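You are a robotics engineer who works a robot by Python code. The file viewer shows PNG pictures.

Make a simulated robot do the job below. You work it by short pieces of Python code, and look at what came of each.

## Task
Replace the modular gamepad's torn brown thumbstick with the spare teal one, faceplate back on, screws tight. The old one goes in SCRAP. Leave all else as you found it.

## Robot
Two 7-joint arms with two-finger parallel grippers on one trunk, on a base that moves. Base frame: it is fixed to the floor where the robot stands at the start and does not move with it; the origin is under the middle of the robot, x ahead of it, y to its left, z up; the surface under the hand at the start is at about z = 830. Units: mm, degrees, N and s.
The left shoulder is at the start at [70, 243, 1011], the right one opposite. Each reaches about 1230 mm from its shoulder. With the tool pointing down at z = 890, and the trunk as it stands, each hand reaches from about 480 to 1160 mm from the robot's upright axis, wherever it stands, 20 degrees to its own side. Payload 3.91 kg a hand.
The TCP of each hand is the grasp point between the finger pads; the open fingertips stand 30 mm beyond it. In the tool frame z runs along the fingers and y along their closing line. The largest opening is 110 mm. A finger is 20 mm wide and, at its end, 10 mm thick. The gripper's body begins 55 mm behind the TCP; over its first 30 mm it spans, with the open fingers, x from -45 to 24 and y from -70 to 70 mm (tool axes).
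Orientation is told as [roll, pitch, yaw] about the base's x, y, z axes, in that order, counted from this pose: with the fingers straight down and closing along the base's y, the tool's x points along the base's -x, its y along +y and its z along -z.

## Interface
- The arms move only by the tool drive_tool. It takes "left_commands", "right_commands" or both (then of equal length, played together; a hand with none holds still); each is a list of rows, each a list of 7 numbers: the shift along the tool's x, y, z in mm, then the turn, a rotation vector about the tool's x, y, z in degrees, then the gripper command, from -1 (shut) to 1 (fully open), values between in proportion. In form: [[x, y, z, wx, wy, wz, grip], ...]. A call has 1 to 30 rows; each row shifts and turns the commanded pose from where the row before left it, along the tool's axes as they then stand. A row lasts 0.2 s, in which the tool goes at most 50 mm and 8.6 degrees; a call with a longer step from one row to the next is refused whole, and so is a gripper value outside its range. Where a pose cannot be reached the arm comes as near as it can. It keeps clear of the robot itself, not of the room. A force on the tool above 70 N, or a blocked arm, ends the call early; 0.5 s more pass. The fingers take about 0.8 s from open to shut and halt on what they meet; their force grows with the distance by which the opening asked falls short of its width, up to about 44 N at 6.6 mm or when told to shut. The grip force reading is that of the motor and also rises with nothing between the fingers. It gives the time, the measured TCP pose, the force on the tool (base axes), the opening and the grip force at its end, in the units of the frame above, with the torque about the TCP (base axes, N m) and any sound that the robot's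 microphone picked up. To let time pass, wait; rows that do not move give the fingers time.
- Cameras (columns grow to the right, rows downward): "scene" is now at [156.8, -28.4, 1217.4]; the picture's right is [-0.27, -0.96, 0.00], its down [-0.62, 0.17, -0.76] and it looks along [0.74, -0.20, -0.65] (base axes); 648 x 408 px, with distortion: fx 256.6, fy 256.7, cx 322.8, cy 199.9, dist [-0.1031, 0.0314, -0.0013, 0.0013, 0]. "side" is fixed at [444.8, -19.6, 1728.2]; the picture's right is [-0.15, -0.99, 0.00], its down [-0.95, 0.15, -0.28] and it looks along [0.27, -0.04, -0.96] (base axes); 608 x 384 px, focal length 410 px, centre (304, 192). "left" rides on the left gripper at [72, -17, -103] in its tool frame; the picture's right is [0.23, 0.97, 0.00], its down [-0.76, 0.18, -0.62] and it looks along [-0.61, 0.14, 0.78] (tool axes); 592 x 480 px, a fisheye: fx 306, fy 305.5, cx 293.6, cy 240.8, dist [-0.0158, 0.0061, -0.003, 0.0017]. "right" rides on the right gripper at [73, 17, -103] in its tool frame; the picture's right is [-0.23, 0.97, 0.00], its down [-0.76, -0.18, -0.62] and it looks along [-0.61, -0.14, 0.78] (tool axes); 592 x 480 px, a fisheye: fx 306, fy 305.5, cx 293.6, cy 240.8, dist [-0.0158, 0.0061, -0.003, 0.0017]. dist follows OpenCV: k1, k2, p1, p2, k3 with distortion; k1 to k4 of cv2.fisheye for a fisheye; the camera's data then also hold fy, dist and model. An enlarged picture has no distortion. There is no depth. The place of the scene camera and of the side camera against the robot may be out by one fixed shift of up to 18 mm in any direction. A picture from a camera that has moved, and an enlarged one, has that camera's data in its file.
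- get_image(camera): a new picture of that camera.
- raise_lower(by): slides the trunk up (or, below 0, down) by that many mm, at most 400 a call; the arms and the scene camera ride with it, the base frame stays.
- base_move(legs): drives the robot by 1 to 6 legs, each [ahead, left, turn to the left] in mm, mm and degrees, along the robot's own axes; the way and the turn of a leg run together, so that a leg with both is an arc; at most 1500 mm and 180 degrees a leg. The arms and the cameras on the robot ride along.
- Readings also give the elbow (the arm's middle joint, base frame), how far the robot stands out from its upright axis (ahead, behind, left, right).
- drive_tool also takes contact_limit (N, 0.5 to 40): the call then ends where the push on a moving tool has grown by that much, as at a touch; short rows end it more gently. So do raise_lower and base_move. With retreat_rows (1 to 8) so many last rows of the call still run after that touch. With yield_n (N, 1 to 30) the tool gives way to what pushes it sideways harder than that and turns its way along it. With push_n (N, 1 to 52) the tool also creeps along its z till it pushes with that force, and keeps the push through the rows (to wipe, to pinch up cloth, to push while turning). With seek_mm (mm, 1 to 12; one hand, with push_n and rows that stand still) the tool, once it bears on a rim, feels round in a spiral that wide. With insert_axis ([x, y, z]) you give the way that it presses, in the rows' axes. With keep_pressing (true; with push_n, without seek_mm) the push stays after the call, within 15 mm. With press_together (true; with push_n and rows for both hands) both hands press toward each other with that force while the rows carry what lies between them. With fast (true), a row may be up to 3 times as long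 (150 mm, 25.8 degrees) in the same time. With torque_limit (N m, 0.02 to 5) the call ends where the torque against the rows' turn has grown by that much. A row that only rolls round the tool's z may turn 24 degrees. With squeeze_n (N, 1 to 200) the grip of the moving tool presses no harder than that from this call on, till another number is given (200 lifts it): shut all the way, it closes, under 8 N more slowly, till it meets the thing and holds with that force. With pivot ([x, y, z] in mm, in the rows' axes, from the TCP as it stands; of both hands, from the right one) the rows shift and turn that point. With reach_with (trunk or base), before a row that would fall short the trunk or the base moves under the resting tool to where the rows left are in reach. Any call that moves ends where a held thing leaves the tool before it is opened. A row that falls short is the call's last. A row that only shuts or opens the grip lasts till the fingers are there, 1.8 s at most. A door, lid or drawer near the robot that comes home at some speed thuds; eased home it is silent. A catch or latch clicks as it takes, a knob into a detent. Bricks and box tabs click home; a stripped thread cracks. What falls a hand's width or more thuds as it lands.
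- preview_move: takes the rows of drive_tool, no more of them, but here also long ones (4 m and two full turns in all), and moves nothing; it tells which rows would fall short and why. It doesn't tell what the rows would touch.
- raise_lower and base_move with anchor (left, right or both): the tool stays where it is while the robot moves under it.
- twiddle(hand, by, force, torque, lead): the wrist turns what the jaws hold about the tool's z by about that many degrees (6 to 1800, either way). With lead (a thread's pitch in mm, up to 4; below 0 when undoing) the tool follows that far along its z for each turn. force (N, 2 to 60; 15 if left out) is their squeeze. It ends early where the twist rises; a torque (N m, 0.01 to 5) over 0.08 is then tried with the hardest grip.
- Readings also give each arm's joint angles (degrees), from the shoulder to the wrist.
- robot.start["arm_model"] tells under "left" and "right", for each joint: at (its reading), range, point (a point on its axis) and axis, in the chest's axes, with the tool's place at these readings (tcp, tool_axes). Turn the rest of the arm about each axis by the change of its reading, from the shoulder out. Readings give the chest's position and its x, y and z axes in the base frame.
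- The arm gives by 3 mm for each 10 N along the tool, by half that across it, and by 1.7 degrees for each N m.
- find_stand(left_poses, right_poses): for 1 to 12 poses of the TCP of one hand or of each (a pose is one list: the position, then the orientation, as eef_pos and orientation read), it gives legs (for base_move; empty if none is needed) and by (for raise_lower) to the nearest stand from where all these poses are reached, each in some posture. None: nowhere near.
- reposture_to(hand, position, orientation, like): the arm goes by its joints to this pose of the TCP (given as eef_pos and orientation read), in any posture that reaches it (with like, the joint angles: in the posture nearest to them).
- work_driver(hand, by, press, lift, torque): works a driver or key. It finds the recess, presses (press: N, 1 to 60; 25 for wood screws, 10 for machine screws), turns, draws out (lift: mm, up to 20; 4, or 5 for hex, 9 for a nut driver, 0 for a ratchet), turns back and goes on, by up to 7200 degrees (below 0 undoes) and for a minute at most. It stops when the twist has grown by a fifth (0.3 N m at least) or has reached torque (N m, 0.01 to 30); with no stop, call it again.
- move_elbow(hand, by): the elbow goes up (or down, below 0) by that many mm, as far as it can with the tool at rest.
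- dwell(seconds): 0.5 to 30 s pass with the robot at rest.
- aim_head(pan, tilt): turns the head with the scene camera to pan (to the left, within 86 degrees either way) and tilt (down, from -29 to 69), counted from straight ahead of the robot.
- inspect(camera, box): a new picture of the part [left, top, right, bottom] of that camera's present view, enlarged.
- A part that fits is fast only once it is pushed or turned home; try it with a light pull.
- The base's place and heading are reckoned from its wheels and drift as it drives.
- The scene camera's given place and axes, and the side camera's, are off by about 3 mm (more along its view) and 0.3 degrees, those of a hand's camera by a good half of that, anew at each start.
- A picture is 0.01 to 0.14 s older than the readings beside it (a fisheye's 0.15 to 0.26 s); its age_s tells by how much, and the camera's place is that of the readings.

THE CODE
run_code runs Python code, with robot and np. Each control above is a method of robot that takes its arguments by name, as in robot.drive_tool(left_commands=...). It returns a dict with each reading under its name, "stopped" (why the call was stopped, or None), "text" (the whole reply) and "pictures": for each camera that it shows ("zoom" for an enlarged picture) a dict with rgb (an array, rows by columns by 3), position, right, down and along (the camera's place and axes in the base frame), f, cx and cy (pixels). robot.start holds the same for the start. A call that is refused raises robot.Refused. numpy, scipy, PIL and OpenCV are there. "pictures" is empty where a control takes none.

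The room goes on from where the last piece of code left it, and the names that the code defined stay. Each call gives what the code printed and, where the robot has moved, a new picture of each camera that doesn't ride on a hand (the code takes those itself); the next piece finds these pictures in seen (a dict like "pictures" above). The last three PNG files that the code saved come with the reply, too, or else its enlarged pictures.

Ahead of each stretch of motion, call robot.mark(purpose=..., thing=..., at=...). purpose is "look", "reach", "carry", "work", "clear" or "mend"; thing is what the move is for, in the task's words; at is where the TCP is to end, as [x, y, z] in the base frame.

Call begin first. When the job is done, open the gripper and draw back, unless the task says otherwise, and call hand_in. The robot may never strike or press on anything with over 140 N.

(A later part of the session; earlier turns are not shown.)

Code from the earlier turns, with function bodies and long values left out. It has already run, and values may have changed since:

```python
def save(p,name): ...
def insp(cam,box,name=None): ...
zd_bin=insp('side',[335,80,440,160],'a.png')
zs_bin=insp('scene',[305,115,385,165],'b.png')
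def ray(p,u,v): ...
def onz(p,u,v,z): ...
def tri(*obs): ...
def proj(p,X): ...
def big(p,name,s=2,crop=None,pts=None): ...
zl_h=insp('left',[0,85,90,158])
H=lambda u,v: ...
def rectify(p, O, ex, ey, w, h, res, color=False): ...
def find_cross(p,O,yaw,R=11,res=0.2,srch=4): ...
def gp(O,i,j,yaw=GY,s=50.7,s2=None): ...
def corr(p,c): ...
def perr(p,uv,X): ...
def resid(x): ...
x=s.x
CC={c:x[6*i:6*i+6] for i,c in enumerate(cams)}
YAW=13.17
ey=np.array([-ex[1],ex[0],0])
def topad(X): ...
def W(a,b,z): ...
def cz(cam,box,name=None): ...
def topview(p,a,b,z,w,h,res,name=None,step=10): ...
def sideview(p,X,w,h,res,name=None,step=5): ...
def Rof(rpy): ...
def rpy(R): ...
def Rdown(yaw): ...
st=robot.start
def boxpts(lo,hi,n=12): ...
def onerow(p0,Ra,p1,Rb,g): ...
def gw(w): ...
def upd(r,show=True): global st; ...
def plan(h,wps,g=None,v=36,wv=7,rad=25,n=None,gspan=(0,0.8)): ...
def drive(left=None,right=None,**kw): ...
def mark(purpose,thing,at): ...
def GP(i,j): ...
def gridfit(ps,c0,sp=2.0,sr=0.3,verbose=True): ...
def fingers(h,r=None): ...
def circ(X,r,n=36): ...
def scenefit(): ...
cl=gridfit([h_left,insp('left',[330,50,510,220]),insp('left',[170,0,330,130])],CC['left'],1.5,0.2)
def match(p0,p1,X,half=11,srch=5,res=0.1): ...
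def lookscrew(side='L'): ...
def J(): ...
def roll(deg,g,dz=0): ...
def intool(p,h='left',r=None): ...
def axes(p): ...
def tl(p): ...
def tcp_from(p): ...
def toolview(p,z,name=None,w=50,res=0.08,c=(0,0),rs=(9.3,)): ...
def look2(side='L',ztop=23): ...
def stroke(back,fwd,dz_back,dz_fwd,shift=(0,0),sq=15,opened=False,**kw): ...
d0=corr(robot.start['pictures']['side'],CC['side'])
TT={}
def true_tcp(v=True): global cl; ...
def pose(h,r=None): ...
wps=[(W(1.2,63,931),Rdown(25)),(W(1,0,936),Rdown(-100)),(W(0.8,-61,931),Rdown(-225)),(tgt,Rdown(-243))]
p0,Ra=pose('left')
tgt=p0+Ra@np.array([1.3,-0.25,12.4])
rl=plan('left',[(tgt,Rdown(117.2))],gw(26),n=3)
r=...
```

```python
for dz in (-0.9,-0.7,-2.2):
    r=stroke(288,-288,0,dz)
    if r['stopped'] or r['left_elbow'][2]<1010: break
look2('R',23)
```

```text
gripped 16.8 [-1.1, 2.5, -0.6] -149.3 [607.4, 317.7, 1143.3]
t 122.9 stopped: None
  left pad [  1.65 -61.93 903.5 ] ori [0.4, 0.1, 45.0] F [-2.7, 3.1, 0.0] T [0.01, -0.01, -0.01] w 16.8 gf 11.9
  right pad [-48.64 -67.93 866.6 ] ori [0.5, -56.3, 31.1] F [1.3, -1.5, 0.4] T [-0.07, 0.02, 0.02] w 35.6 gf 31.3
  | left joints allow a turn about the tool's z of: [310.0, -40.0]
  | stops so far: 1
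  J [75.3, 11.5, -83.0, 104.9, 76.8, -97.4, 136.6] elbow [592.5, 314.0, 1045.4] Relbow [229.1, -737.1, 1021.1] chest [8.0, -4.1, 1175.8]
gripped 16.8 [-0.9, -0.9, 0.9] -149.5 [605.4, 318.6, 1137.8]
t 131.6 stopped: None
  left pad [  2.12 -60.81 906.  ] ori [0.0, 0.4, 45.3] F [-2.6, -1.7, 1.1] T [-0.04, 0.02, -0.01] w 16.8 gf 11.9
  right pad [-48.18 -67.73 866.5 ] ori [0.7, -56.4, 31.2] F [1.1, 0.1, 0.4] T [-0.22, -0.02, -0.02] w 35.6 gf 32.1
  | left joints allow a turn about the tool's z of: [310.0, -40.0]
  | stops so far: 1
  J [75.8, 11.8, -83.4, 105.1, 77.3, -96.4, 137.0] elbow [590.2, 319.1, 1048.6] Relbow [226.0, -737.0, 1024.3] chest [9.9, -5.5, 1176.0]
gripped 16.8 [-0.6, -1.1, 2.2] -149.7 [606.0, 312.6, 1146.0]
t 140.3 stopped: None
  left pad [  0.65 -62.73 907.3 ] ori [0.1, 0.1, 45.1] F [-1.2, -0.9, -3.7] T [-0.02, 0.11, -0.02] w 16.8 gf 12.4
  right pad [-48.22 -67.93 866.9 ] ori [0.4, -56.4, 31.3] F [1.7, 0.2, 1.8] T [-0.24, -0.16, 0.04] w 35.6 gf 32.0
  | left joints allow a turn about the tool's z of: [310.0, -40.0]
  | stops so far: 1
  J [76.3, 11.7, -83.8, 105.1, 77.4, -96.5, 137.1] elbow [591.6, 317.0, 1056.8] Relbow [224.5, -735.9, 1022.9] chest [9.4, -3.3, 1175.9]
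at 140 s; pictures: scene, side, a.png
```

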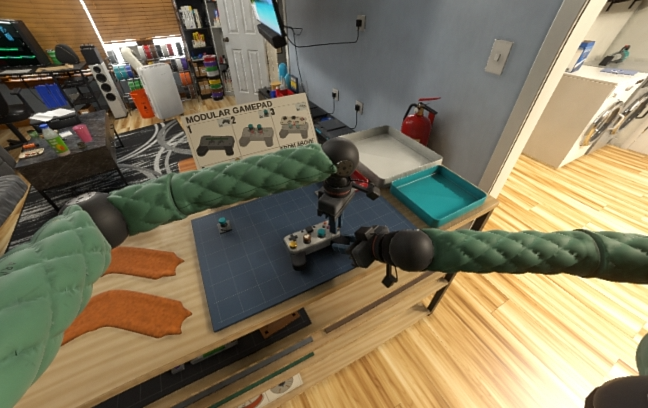

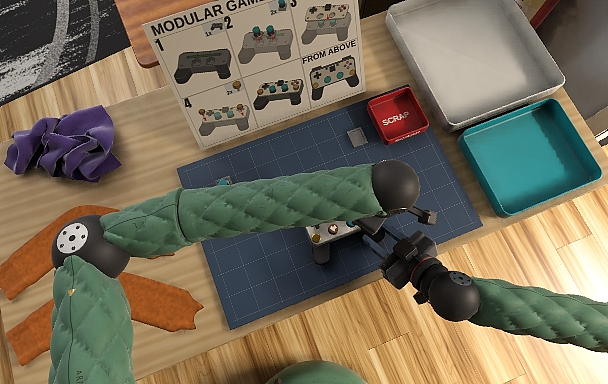

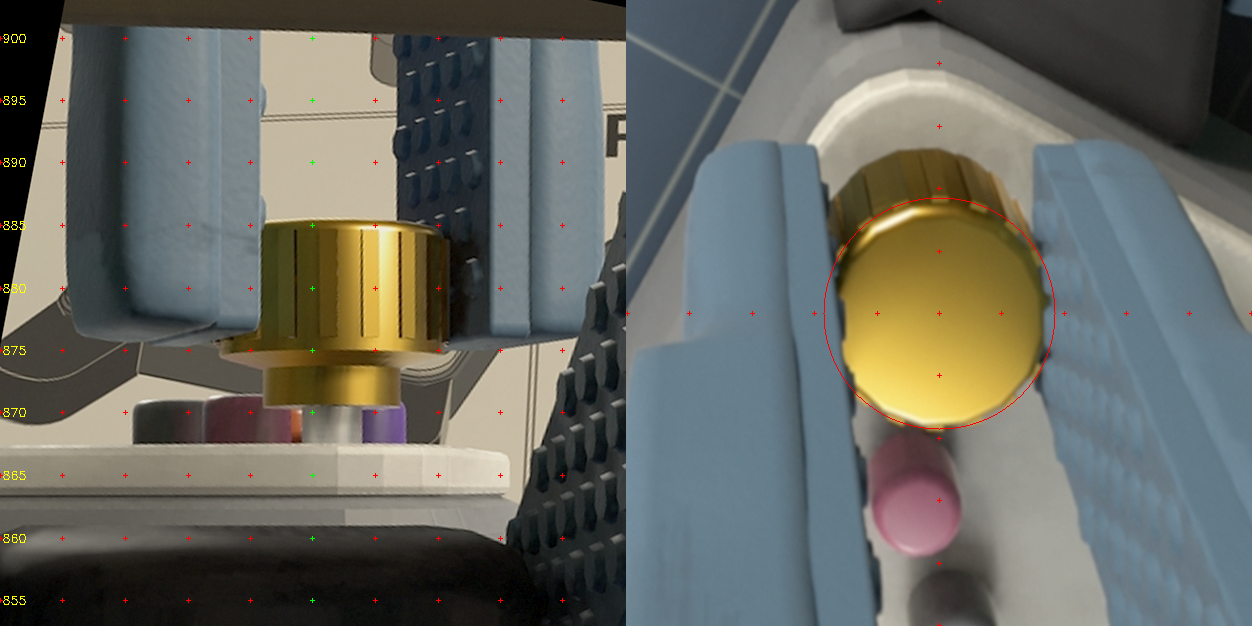

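```python
r=stroke(180,-148,1.0,-2.2)
look2('R',23)
```

```text
gripped 16.8 [-0.8, 0.1, -0.6] -41.6 [603.5, 320.9, 1122.0]
t 147.7 stopped: None
  left pad [  2.07 -62.34 908.4 ] ori [-0.2, 0.3, 13.0] F [0.1, -0.8, -0.6] T [0.0, -0.01, 0.02] w 16.7 gf 12.4
  right pad [-48.47 -67.66 866.5 ] ori [0.5, -56.3, 31.2] F [0.5, 0.6, -1.0] T [-0.07, -0.08, -0.09] w 35.6 gf 31.3
  | left joints allow a turn about the tool's z of: [270.0, -70.0]
  | stops so far: 1
  J [78.3, 11.9, -85.6, 105.1, 79.1, -94.4, 105.3] elbow [597.5, 316.9, 1069.7] Relbow [226.9, -740.0, 1023.2] chest [9.2, -3.1, 1175.7]
at 148 s; pictures: scene, side, a.png
```

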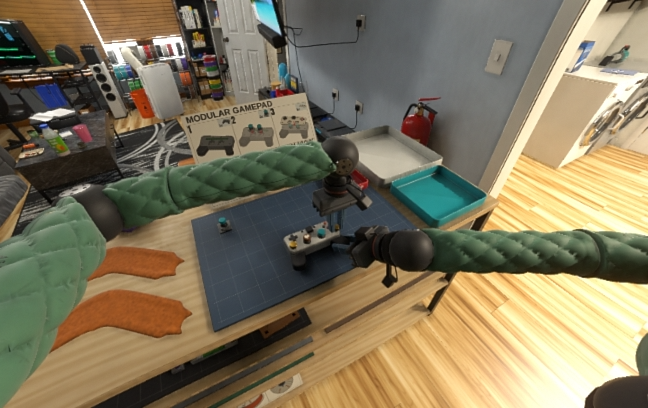

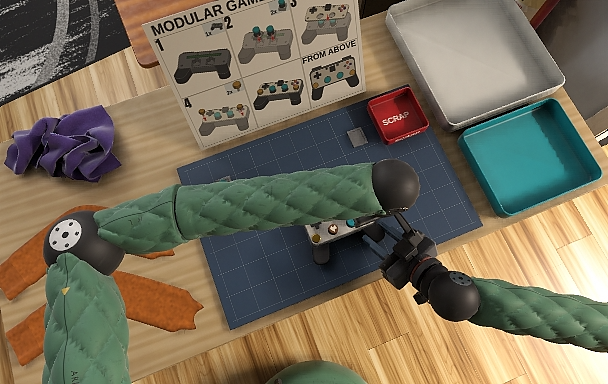

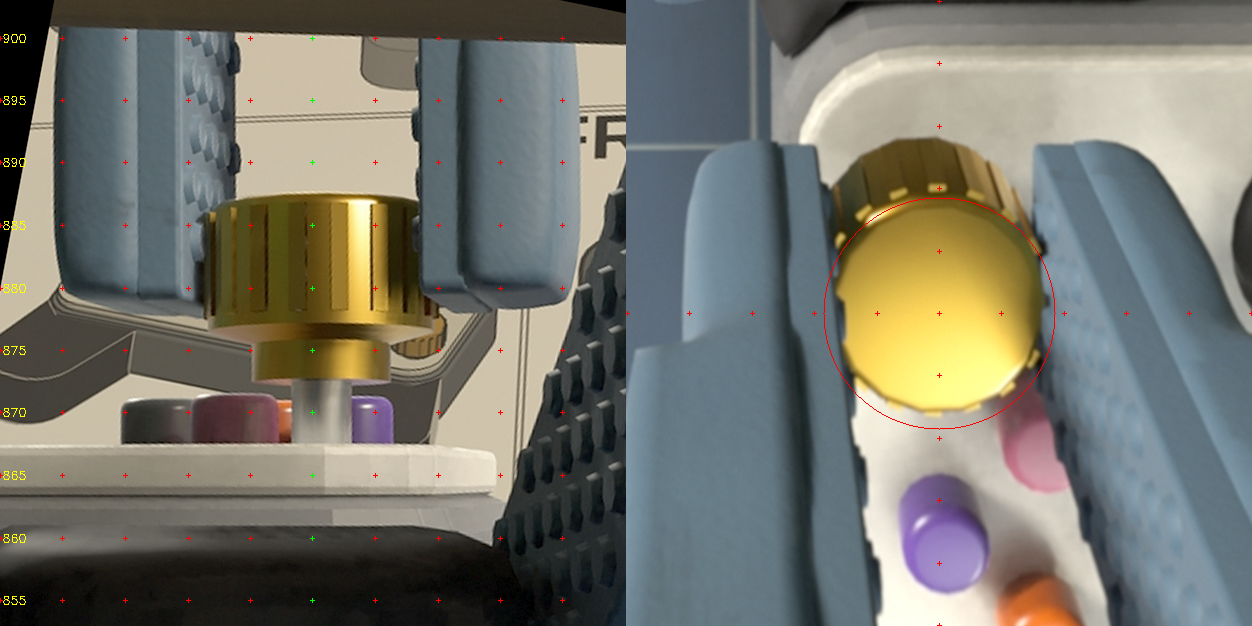

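```python
p0,Ra=true_tcp()
mark('clear','right screw',p0-[0,0,1.7])
drive([[0,0,1.7,0,0,0,-1],[0,0,0,0,0,0,gw(28)]])
true_tcp(False)
tgt=W(35.5,0,915)
mark('reach','faceplate',W(35.5,0,899))
drive(plan('left',[(W(1.5,-61.5,928),Rdown(YAW)),(W(35.5,0,928),Rdown(YAW)),(tgt,Rdown(YAW))],v=16,rad=9));J()
true_tcp()
zb=insp('left',[130,20,460,270]);qb=corr(zb,cl)
topview(qb,18,0,867.8,160,80,0.125,'a.png')
toolview(insp('left',[225,115,365,255]),TT['p'][2]-877.6,'b.png')
q=cz('scene',[275,215,345,260]);big(q,'c.png',s=1.5)
```

```text
n 16 rms 0.93 c [-1.7   1.24  0.2  -0.04 -0.08 -0.3 ] prior err on mat [ 0.86 -0.93  0.  ]
true tcp [  1.74 -60.56 909.45] [-0.36  0.19 12.63]
t 148.5 stopped: None
  left pad [  0.98 -62.19 906.7 ] ori [-0.2, 0.4, 13.0] F [-0.4, -0.4, -0.1] T [-0.02, 0.01, 0.01] w 27.8 gf 0.0
  right pad [-48.49 -67.76 866.5 ] ori [0.5, -56.3, 31.2] F [0.8, 0.5, 0.2] T [-0.09, -0.01, -0.06] w 35.6 gf 31.2
  | left joints allow a turn about the tool's z of: [270.0, -70.0]
  | stops so far: 1
t 150.7 stopped: None
  left pad [ 35.46  -2.16 915.3 ] ori [0.3, 0.2, 12.9] F [0.2, -0.6, -0.2] T [0.0, 0.0, -0.03] w 27.8 gf 0.0
  right pad [-48.49 -67.76 866.6 ] ori [0.5, -56.2, 31.4] F [0.3, 2.0, -0.9] T [-0.21, -0.02, 0.13] w 35.6 gf 31.6
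  | left joints allow a turn about the tool's z of: [270.0, -70.0]
  | stops so far: 1
  J [78.5, 18.7, -84.8, 108.3, 79.9, -94.9, 101.8] elbow [582.2, 379.4, 1076.9] Relbow [226.2, -740.0, 1025.3] chest [9.1, -3.0, 1175.8]
n 23 rms 0.77 c [-0.9   0.66  2.62 -0.01 -0.04 -0.04] prior err on mat [-0.81  0.75  0.  ]
true tcp [ 35.29  -0.38 916.27] [ 0.3   0.11 13.  ]
at 151 s; pictures: scene, side, a.png, b.png, c.png
```

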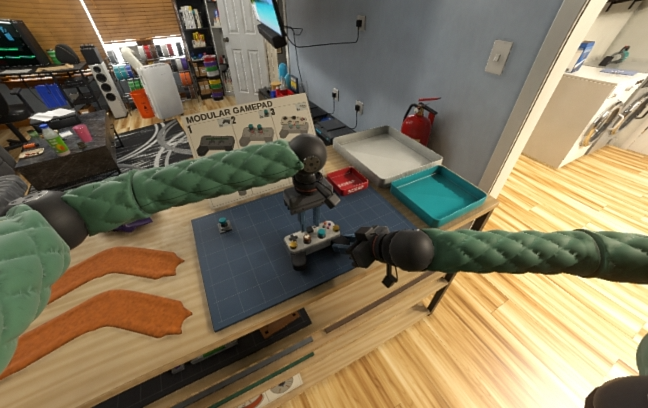

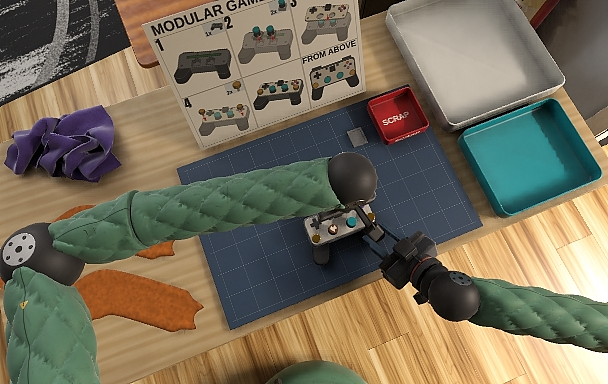

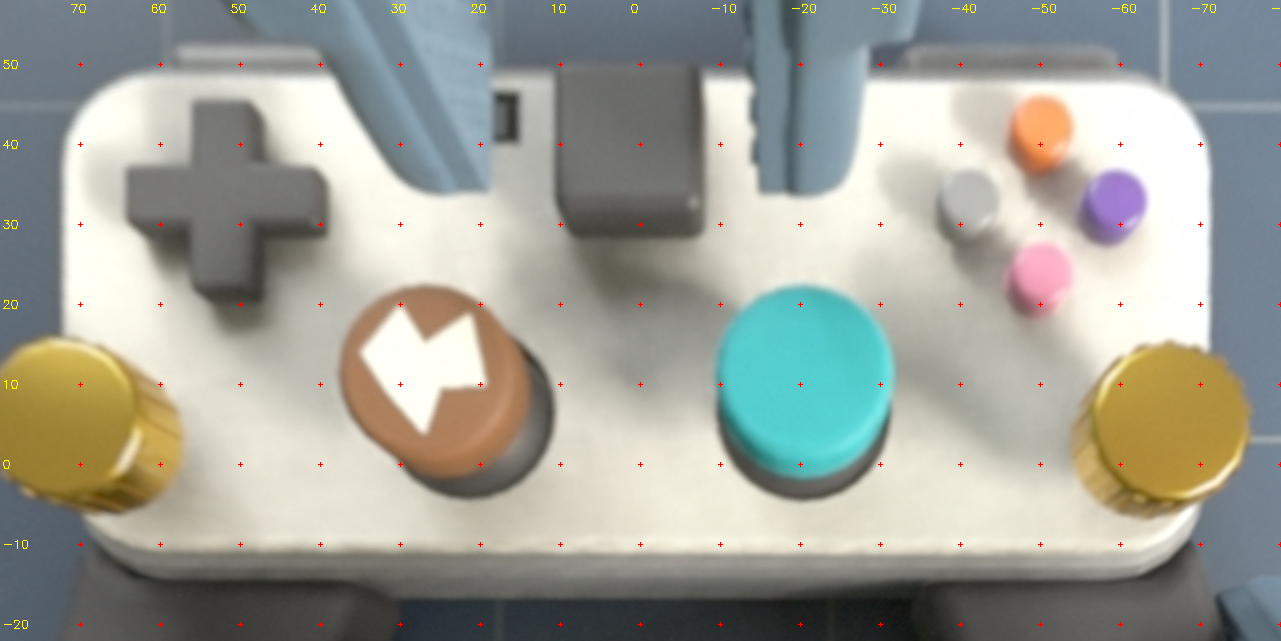

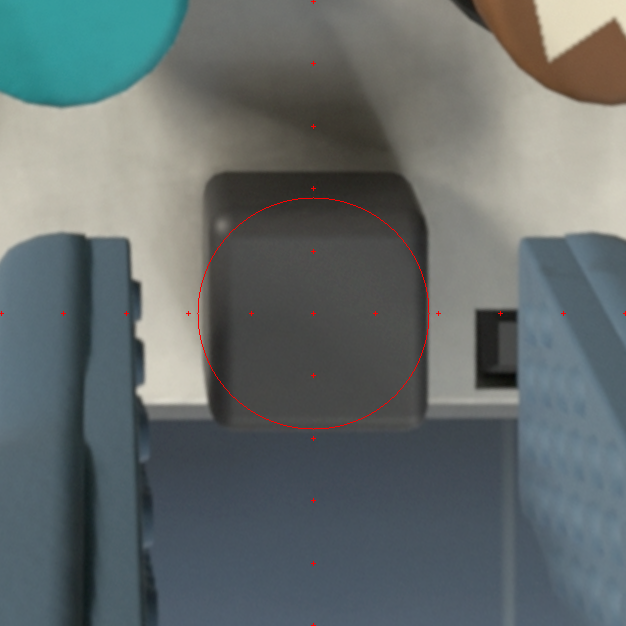

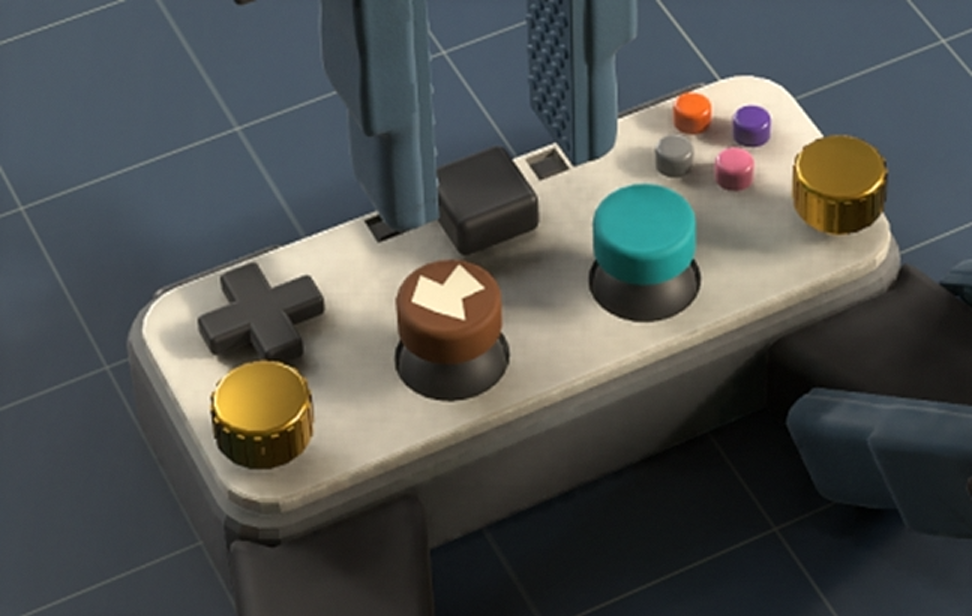

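```python
p0,Ra=pose('left');tgt=W(36.1,0.0,899.6)
drive(plan('left',[(tgt,Rdown(YAW))],n=4)+[[0,0,0,0,0,0,-1]],squeeze_n=40)
seat_p,seat_R=true_tcp()
seat_img=insp('left',[130,20,460,270]);seat_cl=cl.copy()
mark('work','faceplate',seat_p+[0,0,12])
drive([[0,0,-2,0,0,0,-1]]*6,contact_limit=14)
q=cz('scene',[275,210,345,260]);big(q,'c.png',s=1.5)
def rview(name='a.png',c=(5,0,875),w=160,h=60,res=0.125):
    qr=corr(insp('right',[250,140,490,290]),CC['right']);sideview(qr,W(*c),w,h,res,name,step=10);return qr
rview()
```

```text
t 152.3 stopped: None
  left pad [ 36.77  -0.52 898.4 ] ori [-0.1, 0.2, 13.5] F [-0.4, 2.5, 2.7] T [0.07, -0.04, 0.01] w 16.7 gf 44.0
  right pad [-48.61 -67.84 866.5 ] ori [0.4, -56.3, 31.1] F [-0.4, -1.0, -0.6] T [-0.15, -0.06, -0.1] w 35.6 gf 31.4
  | left joints allow a turn about the tool's z of: [270.0, -80.0]
  | stops so far: 1
n 23 rms 0.67 c [ 0.2  -0.55  1.24 -0.04  0.    0.03] prior err on mat [-1.11  1.22  0.  ]
true tcp [ 36.9    0.22 898.56] [-0.13  0.03 13.5 ]
t 154.0 stopped: None
  left pad [ 37.71  -1.77 909.5 ] ori [-0.2, 0.1, 13.5] F [-0.4, -0.2, -0.7] T [0.02, -0.07, 0.01] w 16.7 gf 43.6
  right pad [-48.52 -67.86 866.5 ] ori [0.4, -56.3, 31.1] F [0.2, -0.6, -0.5] T [-0.13, -0.06, -0.04] w 35.6 gf 32.0
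  | left joints allow a turn about the tool's z of: [270.0, -70.0]
  | stops so far: 1
at 154 s; pictures: scene, side, c.png, a.png
```

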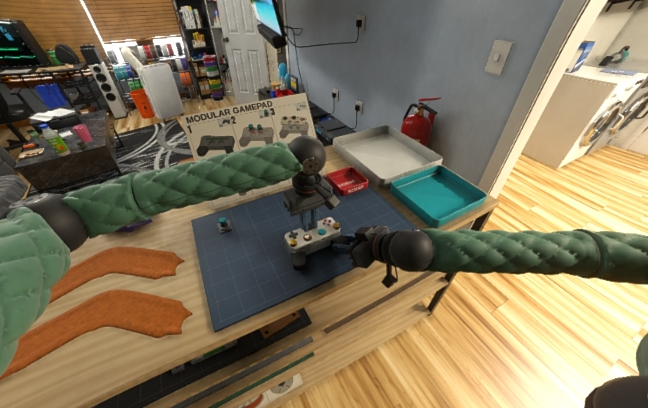

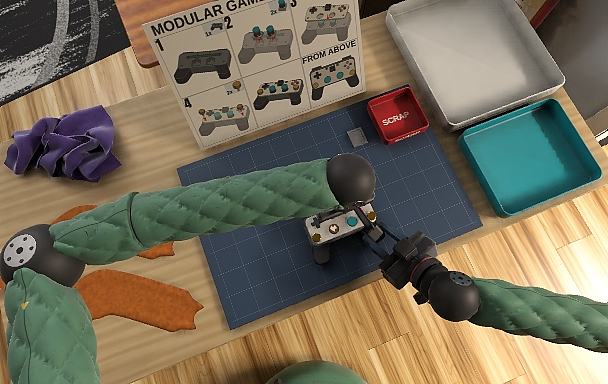

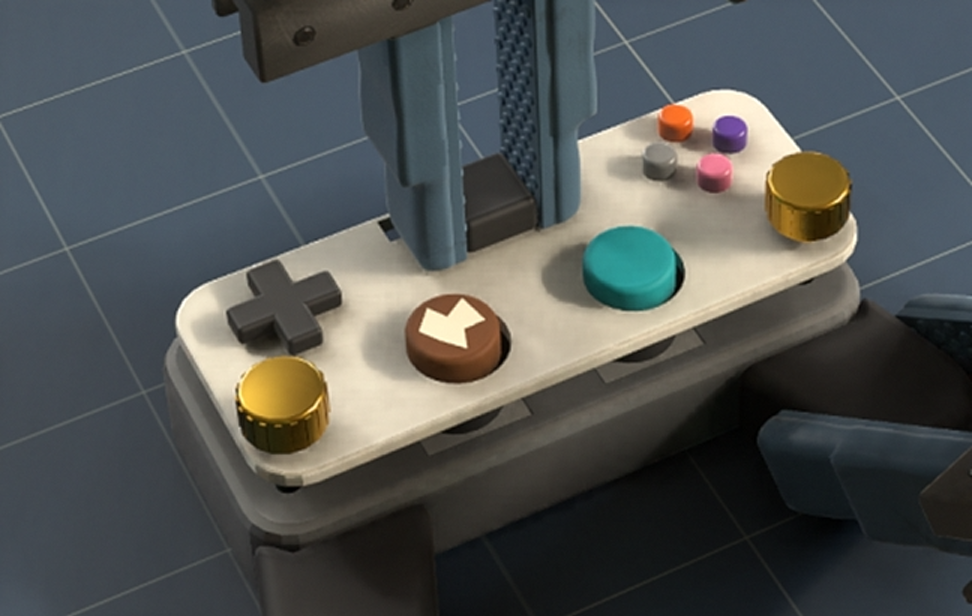

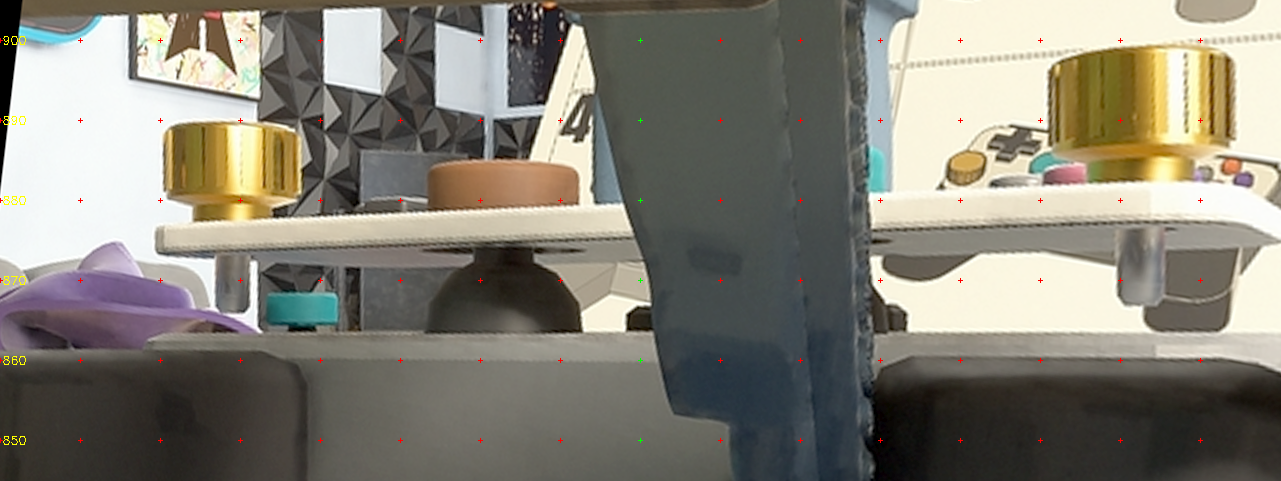

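```python
db=corr(zd_bin,CC['side']);sb=corr(zs_bin,x[6:12]);lh=corr(zl_h,x[12:18])
for nm,a,b,c in [('inner FL',(148,313),(126,313),(368,508)),('inner FR',(198,294),(192,293),(221,508)),('inner BR',(171,236),(149,255),(385,713)),('inner BL',(121,254),(86,272),(521,713))]:
    X,e=tri((db,*a),(sb,*b),(lh,*H(*c)));print(nm,topad(X),np.round(e,1))
for nm,a,b in [('outer FL',(141,322),(122,320)),('outer FR',(209,298),(207,294)),('outer BR',(176,226),(154,248)),('outer BL',(109,249),(71,270)),('bin FL',(298,289),(316,238)),('bin FR',(502,215),(560,174)),('bin BR',(408,36),(402,73)),('bin BL',(215,102),(184,126))]:
    X,e=tri((db,*a),(sb,*b));print(nm,topad(X),np.round(e,1))
qs=cz('scene',[305,160,380,208]);big(qs,'a.png',s=1.5)
qm=corr(insp('right',[200,40,340,140]),CC['right']);sideview(qm,W(-107,-75,837),40,24,0.05,'b.png',step=2)
topview(d0,80,0,837.4,640,460,0.6,'c.png',step=40)
```

```text
inner FL [ 174.76 -106.83  842.41] [0.5 0.7 0.8]
inner FR [ 174.76 -133.39  842.69] [0.5 0.2 0.4]
inner BR [ 207.29 -133.37  842.8 ] [0.4 0.2 0.3]
inner BL [ 207.41 -106.99  842.78] [0.2 0.3 0.3]
outer FL [ 171.2  -102.37  841.98] [0.4 0.4]
outer FR [ 169.91 -136.94  843.94] [0. 0.]
outer BR [ 210.84 -137.55  843.12] [0.3 0.3]
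outer BL [ 212.   -102.84  842.27] [0. 0.]
bin FL [ 151.03 -170.41  866.77] [0.2 0.2]
bin FR [ 149.35 -276.26  867.4 ] [0.2 0.2]
bin BR [ 252.4  -275.52  867.68] [1.1 1.1]
bin BL [ 255.2  -174.74  865.66] [0.2 0.2]
at 154 s; pictures: a.png, b.png, c.png
```

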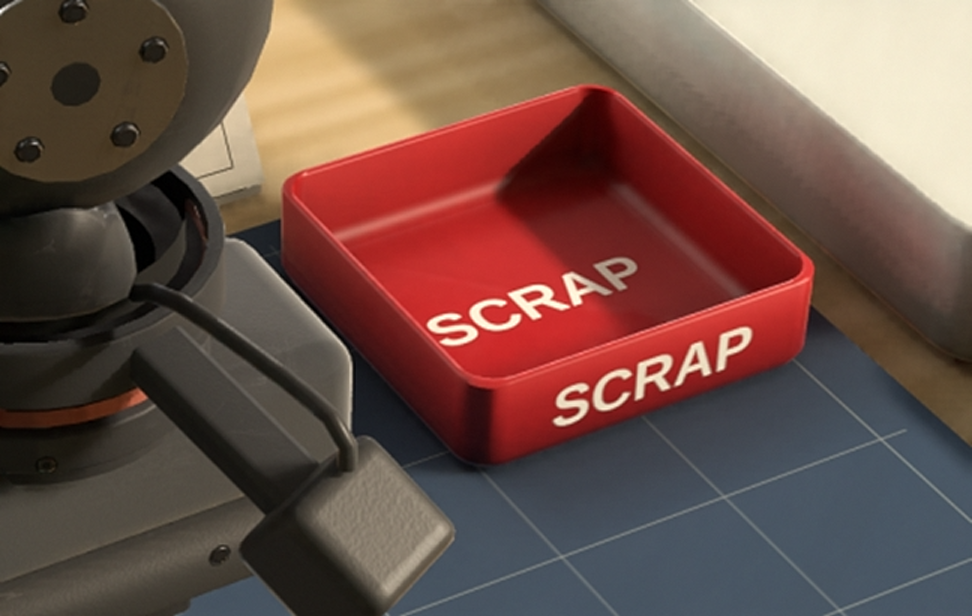

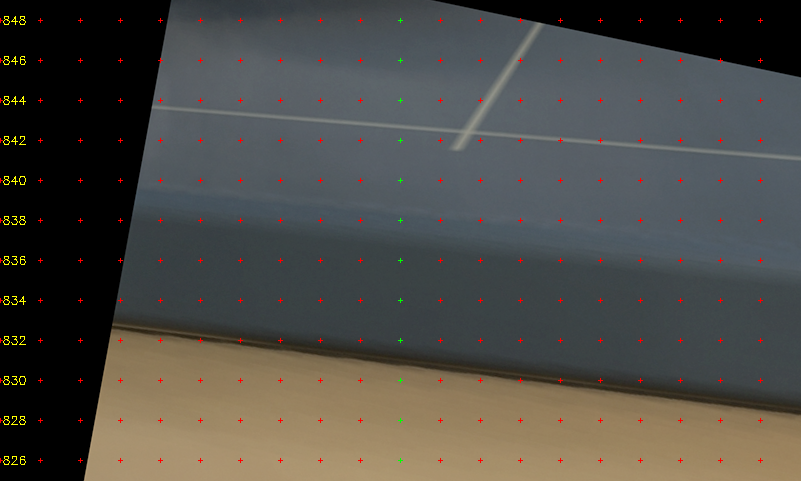

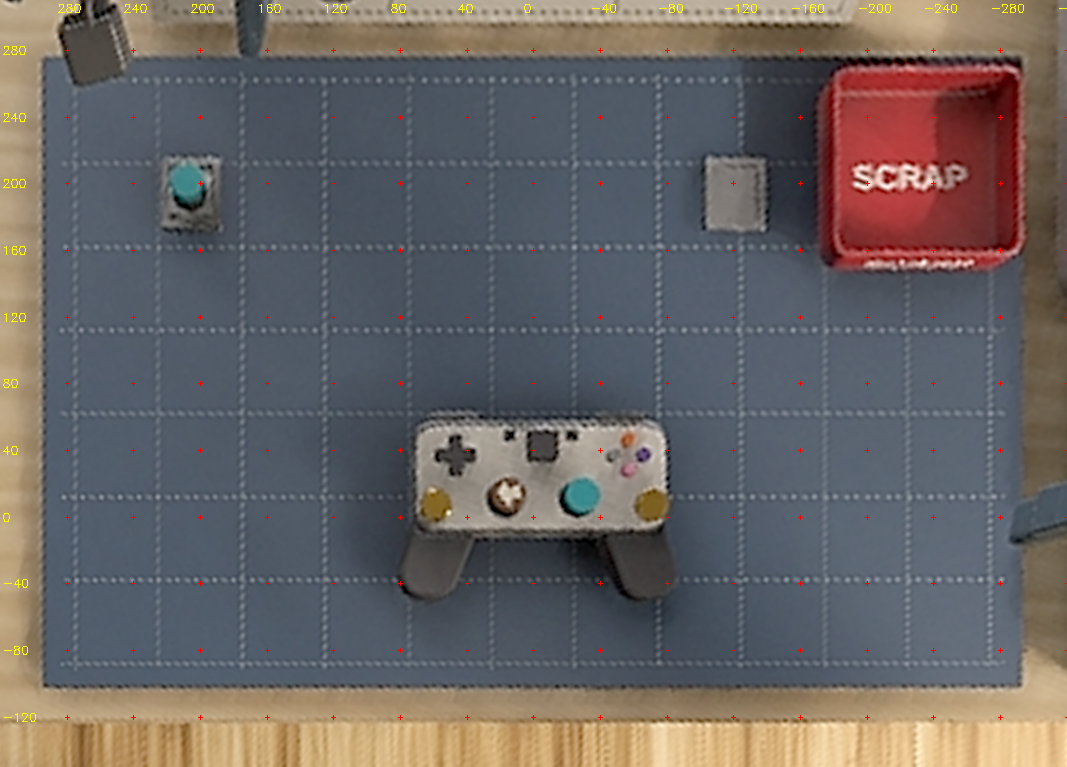

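```python
qe=cz('scene',[165,225,255,300]);topview(qe,40,290,837.4,120,180,0.2,'a.png')
p0,Ra=true_tcp()
Rp=Rdown(YAW-90)
park=W(40,263.5,872.2)
mark('carry','faceplate',park)
drive(plan('left',[(seat_p+[0,0,15]+0.2*ey,Rdown(13.3)),(seat_p+[0,0,28]+0.2*ey,Rdown(13.3))],n=4,rad=1),contact_limit=6)
if not st['stopped']:
    drive(plan('left',[(W(37,2,952),Rdown(YAW)),(W(39,170,950),Rdown(YAW-60)),(W(40,263.5,915),Rp),(park+[0,0,12],Rp)],v=24,rad=18));J()
    true_tcp()
    qb=corr(insp('left',[110,20,480,270]),cl);topview(qb,40,290,837.4,120,200,0.2,'b.png')
    q=cz('scene',[165,225,255,300]);big(q,'c.png',s=1.5)
```

```text
n 26 rms 0.71 c [-1.86 -0.06 -0.46 -0.01  0.   -0.03] prior err on mat [ 1.55 -0.43  0.  ]
true tcp [ 36.22   0.63 909.45] [-0.22 -0.05 13.47]
t 155.2 stopped: None
  left pad [ 36.87  -0.54 927.3 ] ori [0.2, -0.2, 13.5] F [0.2, 0.0, -0.9] T [-0.02, -0.01, 0.0] w 16.7 gf 44.3
  right pad [-48.52 -67.86 866.5 ] ori [0.4, -56.3, 31.1] F [-0.2, -1.4, -0.1] T [-0.13, -0.05, -0.09] w 35.6 gf 31.4
  | left joints allow a turn about the tool's z of: [270.0, -70.0]
  | stops so far: 1
t 159.3 stopped: None
  left pad [ 41.77 264.   883.7 ] ori [0.1, 0.1, -77.0] F [0.1, -0.3, -0.5] T [-0.07, -0.01, 0.03] w 16.7 gf 44.1
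  right pad [-48.57 -67.64 866.5 ] ori [0.5, -56.2, 31.3] F [0.4, -0.7, -0.6] T [-0.03, -0.03, 0.02] w 35.6 gf 31.9
  | left joints allow a turn about the tool's z of: [170.0, -170.0]
  | stops so far: 1
  J [77.3, 48.6, -88.0, 127.7, 78.2, -89.1, 2.1] elbow [445.7, 624.7, 1092.0] Relbow [224.2, -738.0, 1022.5] chest [8.5, -1.4, 1175.2]
n 6 rms 0.78 c [-1.1   0.15  2.08 -0.1   0.19  0.02] prior err on mat [-0.28  1.17  0.  ]
true tcp [ 40.75 262.75 884.66] [ -0.21   0.04 -76.89]
at 159 s; pictures: scene, side, a.png, b.png, c.png
```

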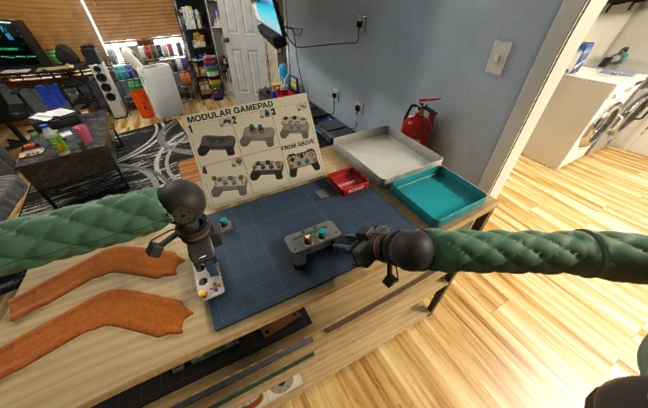

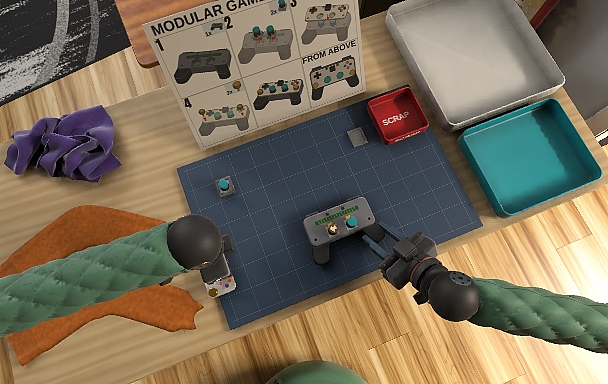

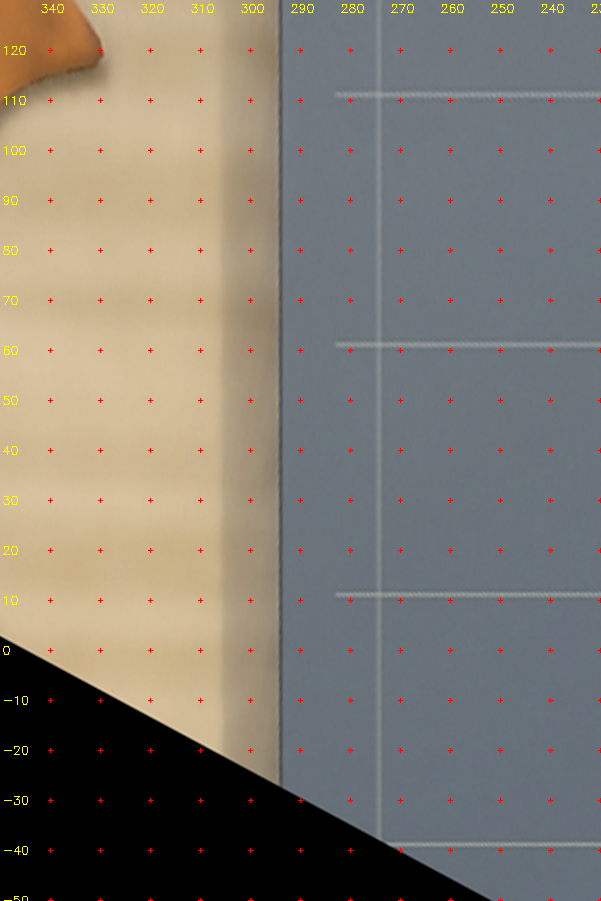

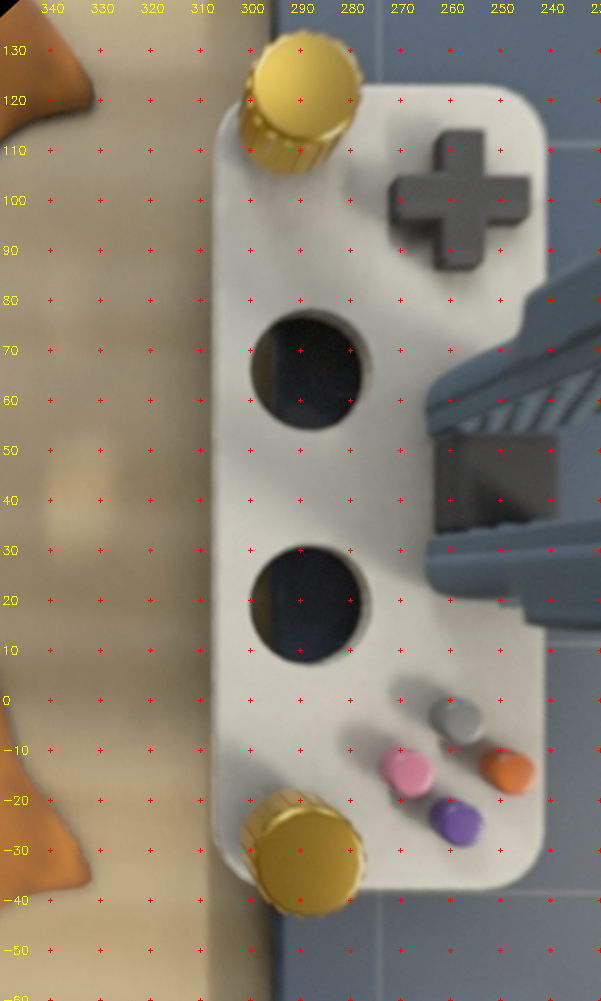

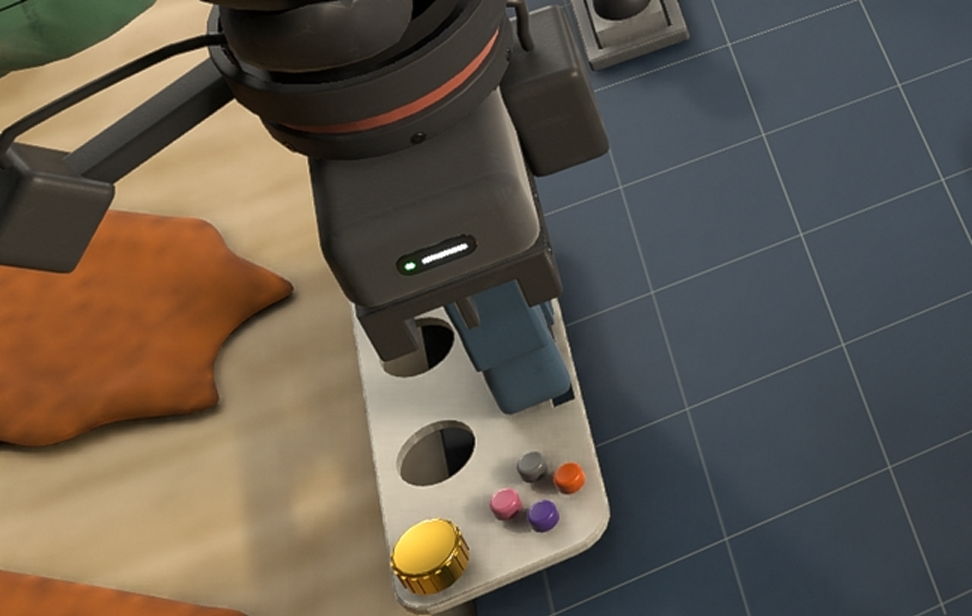

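```python
park=W(40.7,264.0,871.6)
drive(plan('left',[(park,Rp)],n=6),contact_limit=4)
park_p,park_R=true_tcp()
if park_p[2]<873.2:
    mark('clear','faceplate',park_p)
    drive([[0,0,0,0,0,0,gw(30)]])
qb=corr(insp('left',[110,20,480,270]),cl);topview(qb,40,290,841.4,120,200,0.2,'b.png')
d2=cz('side',[297,193,392,253]);topview(d2,20,0,863.8,160,80,0.125,'a.png')
q=cz('scene',[275,215,345,260]);big(q,'c.png',s=2)
```

```text
t 161.1 stopped: stopped in row 6 (left hand): the force on the tool changed by as much as was asked; the commanded pose now lies on the row's line, as far along as the tool got
  left pad [ 40.97 264.08 872.4 ] ori [0.0, 0.1, -77.0] F [-0.9, -0.4, 0.1] T [-0.08, 0.04, 0.03] w 16.7 gf 44.3
  right pad [-48.45 -67.57 866.8 ] ori [0.5, -56.2, 31.3] F [-1.1, -0.8, -1.8] T [-0.09, 0.03, 0.0] w 35.6 gf 31.8
  | left joints allow a turn about the tool's z of: [170.0, -170.0]
  | stops so far: 1
  | stopped in row 6 (left hand): the force on the tool changed by as much as was asked; the commanded pose now lies on the row's line, as far along as the tool got
n 9 rms 0.68 c [-1.32  1.43  1.39 -0.16  0.06 -0.14] prior err on mat [ 1.52 -0.24  0.  ]
true tcp [ 41.7  264.18 872.79] [ -0.13  -0.03 -77.03]
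t 161.6 stopped: None
  left pad [ 41.94 264.27 871.1 ] ori [0.0, 0.1, -77.0] F [0.3, -0.2, 0.1] T [-0.02, -0.02, 0.01] w 29.7 gf 0.1
  right pad [-48.18 -67.32 866.8 ] ori [0.6, -56.2, 31.3] F [0.4, -0.8, -1.7] T [-0.06, 0.03, 0.02] w 35.6 gf 30.5
  | left joints allow a turn about the tool's z of: [170.0, -170.0]
  | stops so far: 1
at 162 s; pictures: scene, side, b.png, a.png, c.png
```

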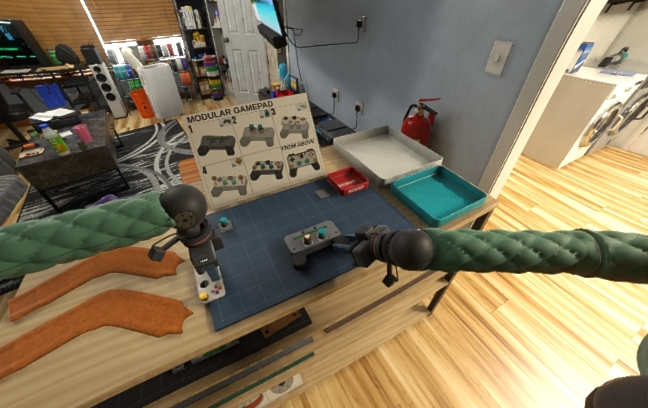

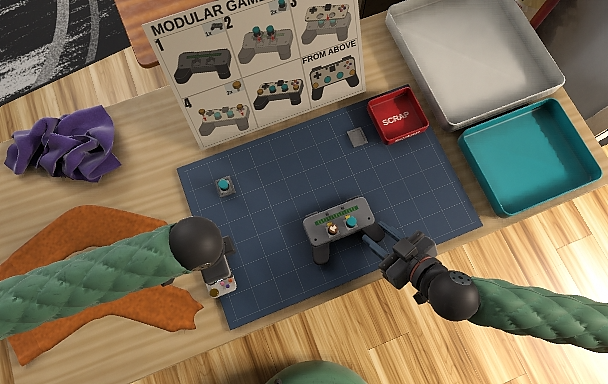

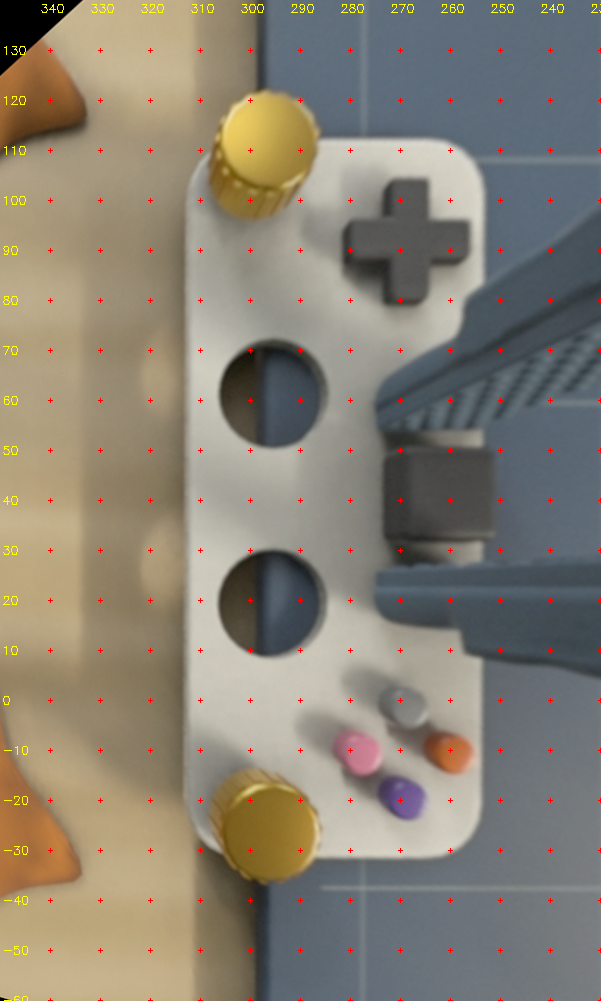

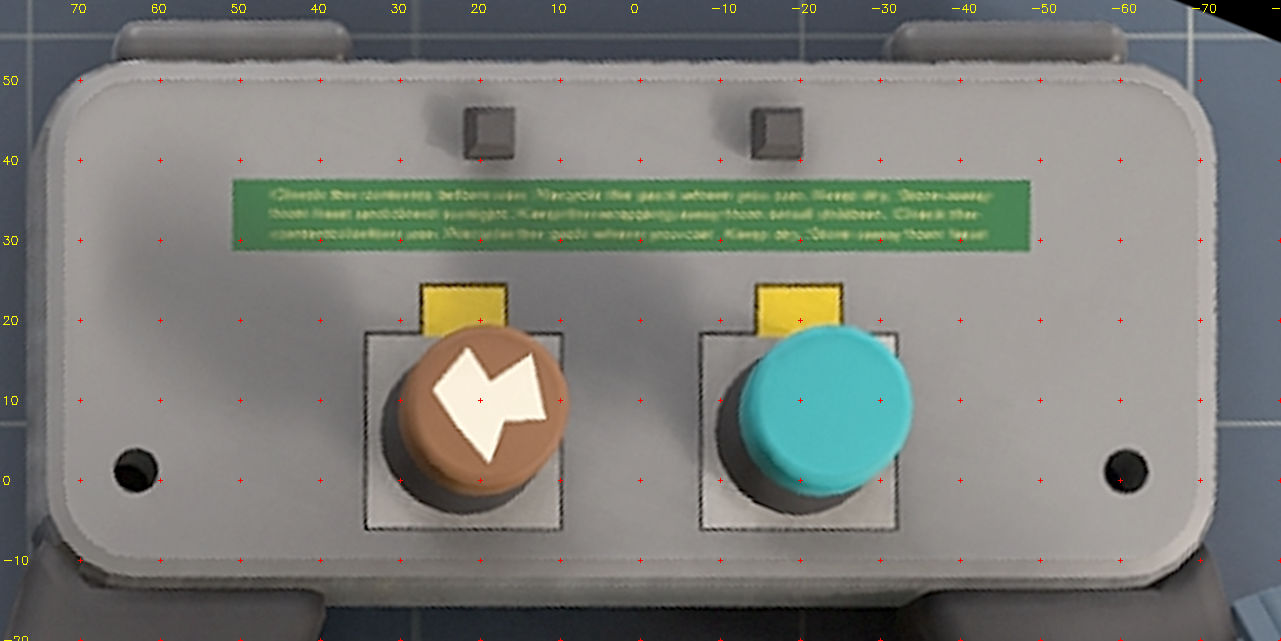

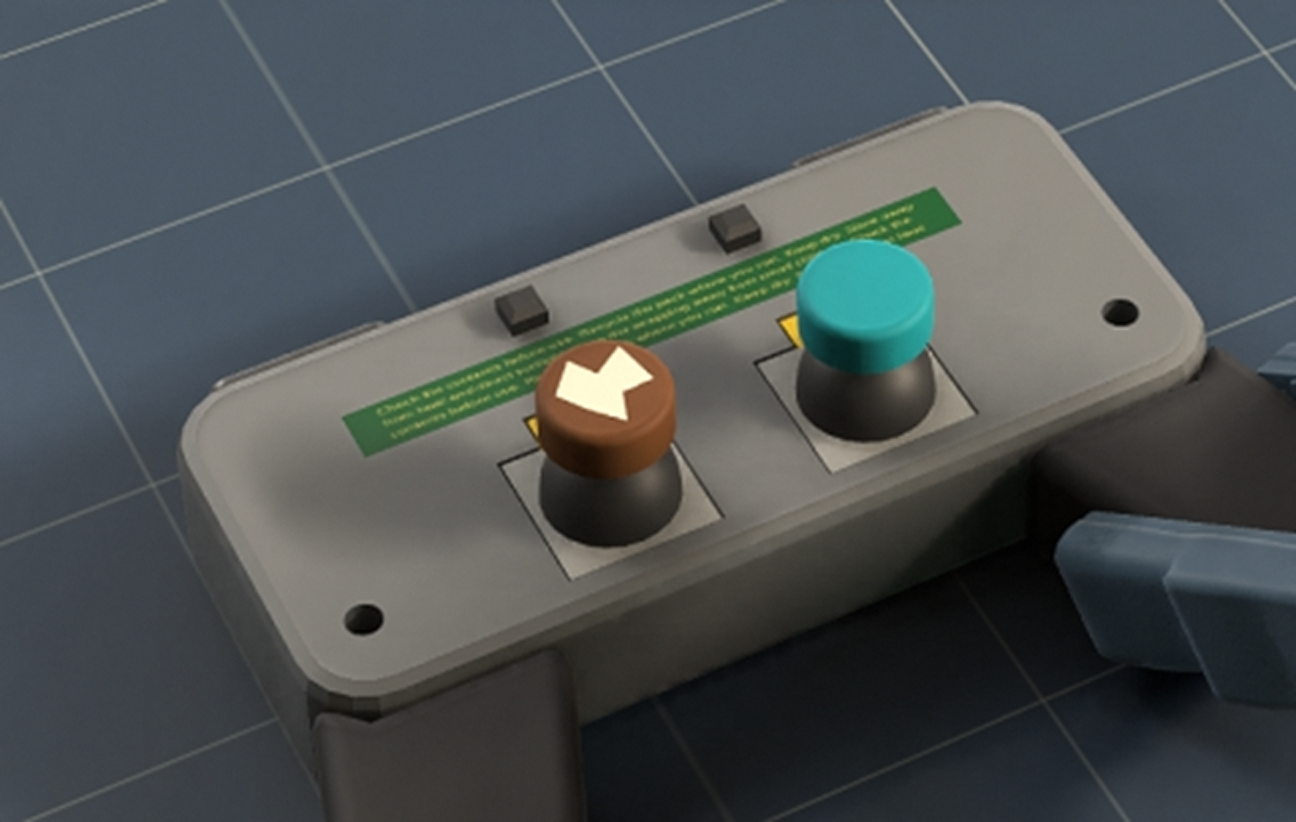

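```python
park_img=insp('left',[225,115,365,255]);park_p2,park_R2=true_tcp()
open_side=d2
tgt=W(6.2,22,922)
mark('reach','torn brown thumbstick',W(6.2,22,903.5))
drive(plan('left',[(park_p2+[0,0,50],Rp),(W(25,150,945),Rdown(YAW-45)),(W(6.2,22,945),Rdown(YAW)),(tgt,Rdown(YAW))],v=30,rad=18));J()
true_tcp()
toolview(insp('left',[225,105,375,255]),TT['p'][2]-885.3,'b.png',rs=(10,))
qb=corr(insp('left',[130,20,460,270]),cl);topview(qb,18,0,863.8,160,80,0.125,'a.png')
```

```text
n 9 rms 0.62 c [-0.33  0.44  1.4  -0.17  0.08 -0.11] prior err on mat [0.76 0.91 0.  ]
true tcp [ 40.88 264.15 872.72] [ -0.16  -0.05 -76.98]
t 165.6 stopped: None
  left pad [  7.42  23.71 921.8 ] ori [-0.1, -0.3, 13.0] F [0.7, 0.2, 0.6] T [0.0, 0.02, 0.05] w 29.7 gf 0.1
  right pad [-48.16 -67.64 866.5 ] ori [0.5, -56.5, 31.5] F [-0.4, 0.6, 1.3] T [-0.06, -0.15, -0.09] w 35.6 gf 31.1
  | left joints allow a turn about the tool's z of: [270.0, -70.0]
  | stops so far: 1
  J [77.3, 20.6, -83.4, 113.9, 79.1, -96.5, 105.0] elbow [577.8, 396.4, 1068.9] Relbow [224.7, -737.8, 1022.1] chest [9.9, -3.4, 1175.9]
n 5 rms 1.07 c [-0.69 -0.94  5.74  0.06 -0.07 -0.02] prior err on mat [-0.69 -2.57  0.  ]
true tcp [  6.72  22.46 926.31] [-0.05 -0.37 13.04]
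at 166 s; pictures: scene, side, b.png, a.png
```

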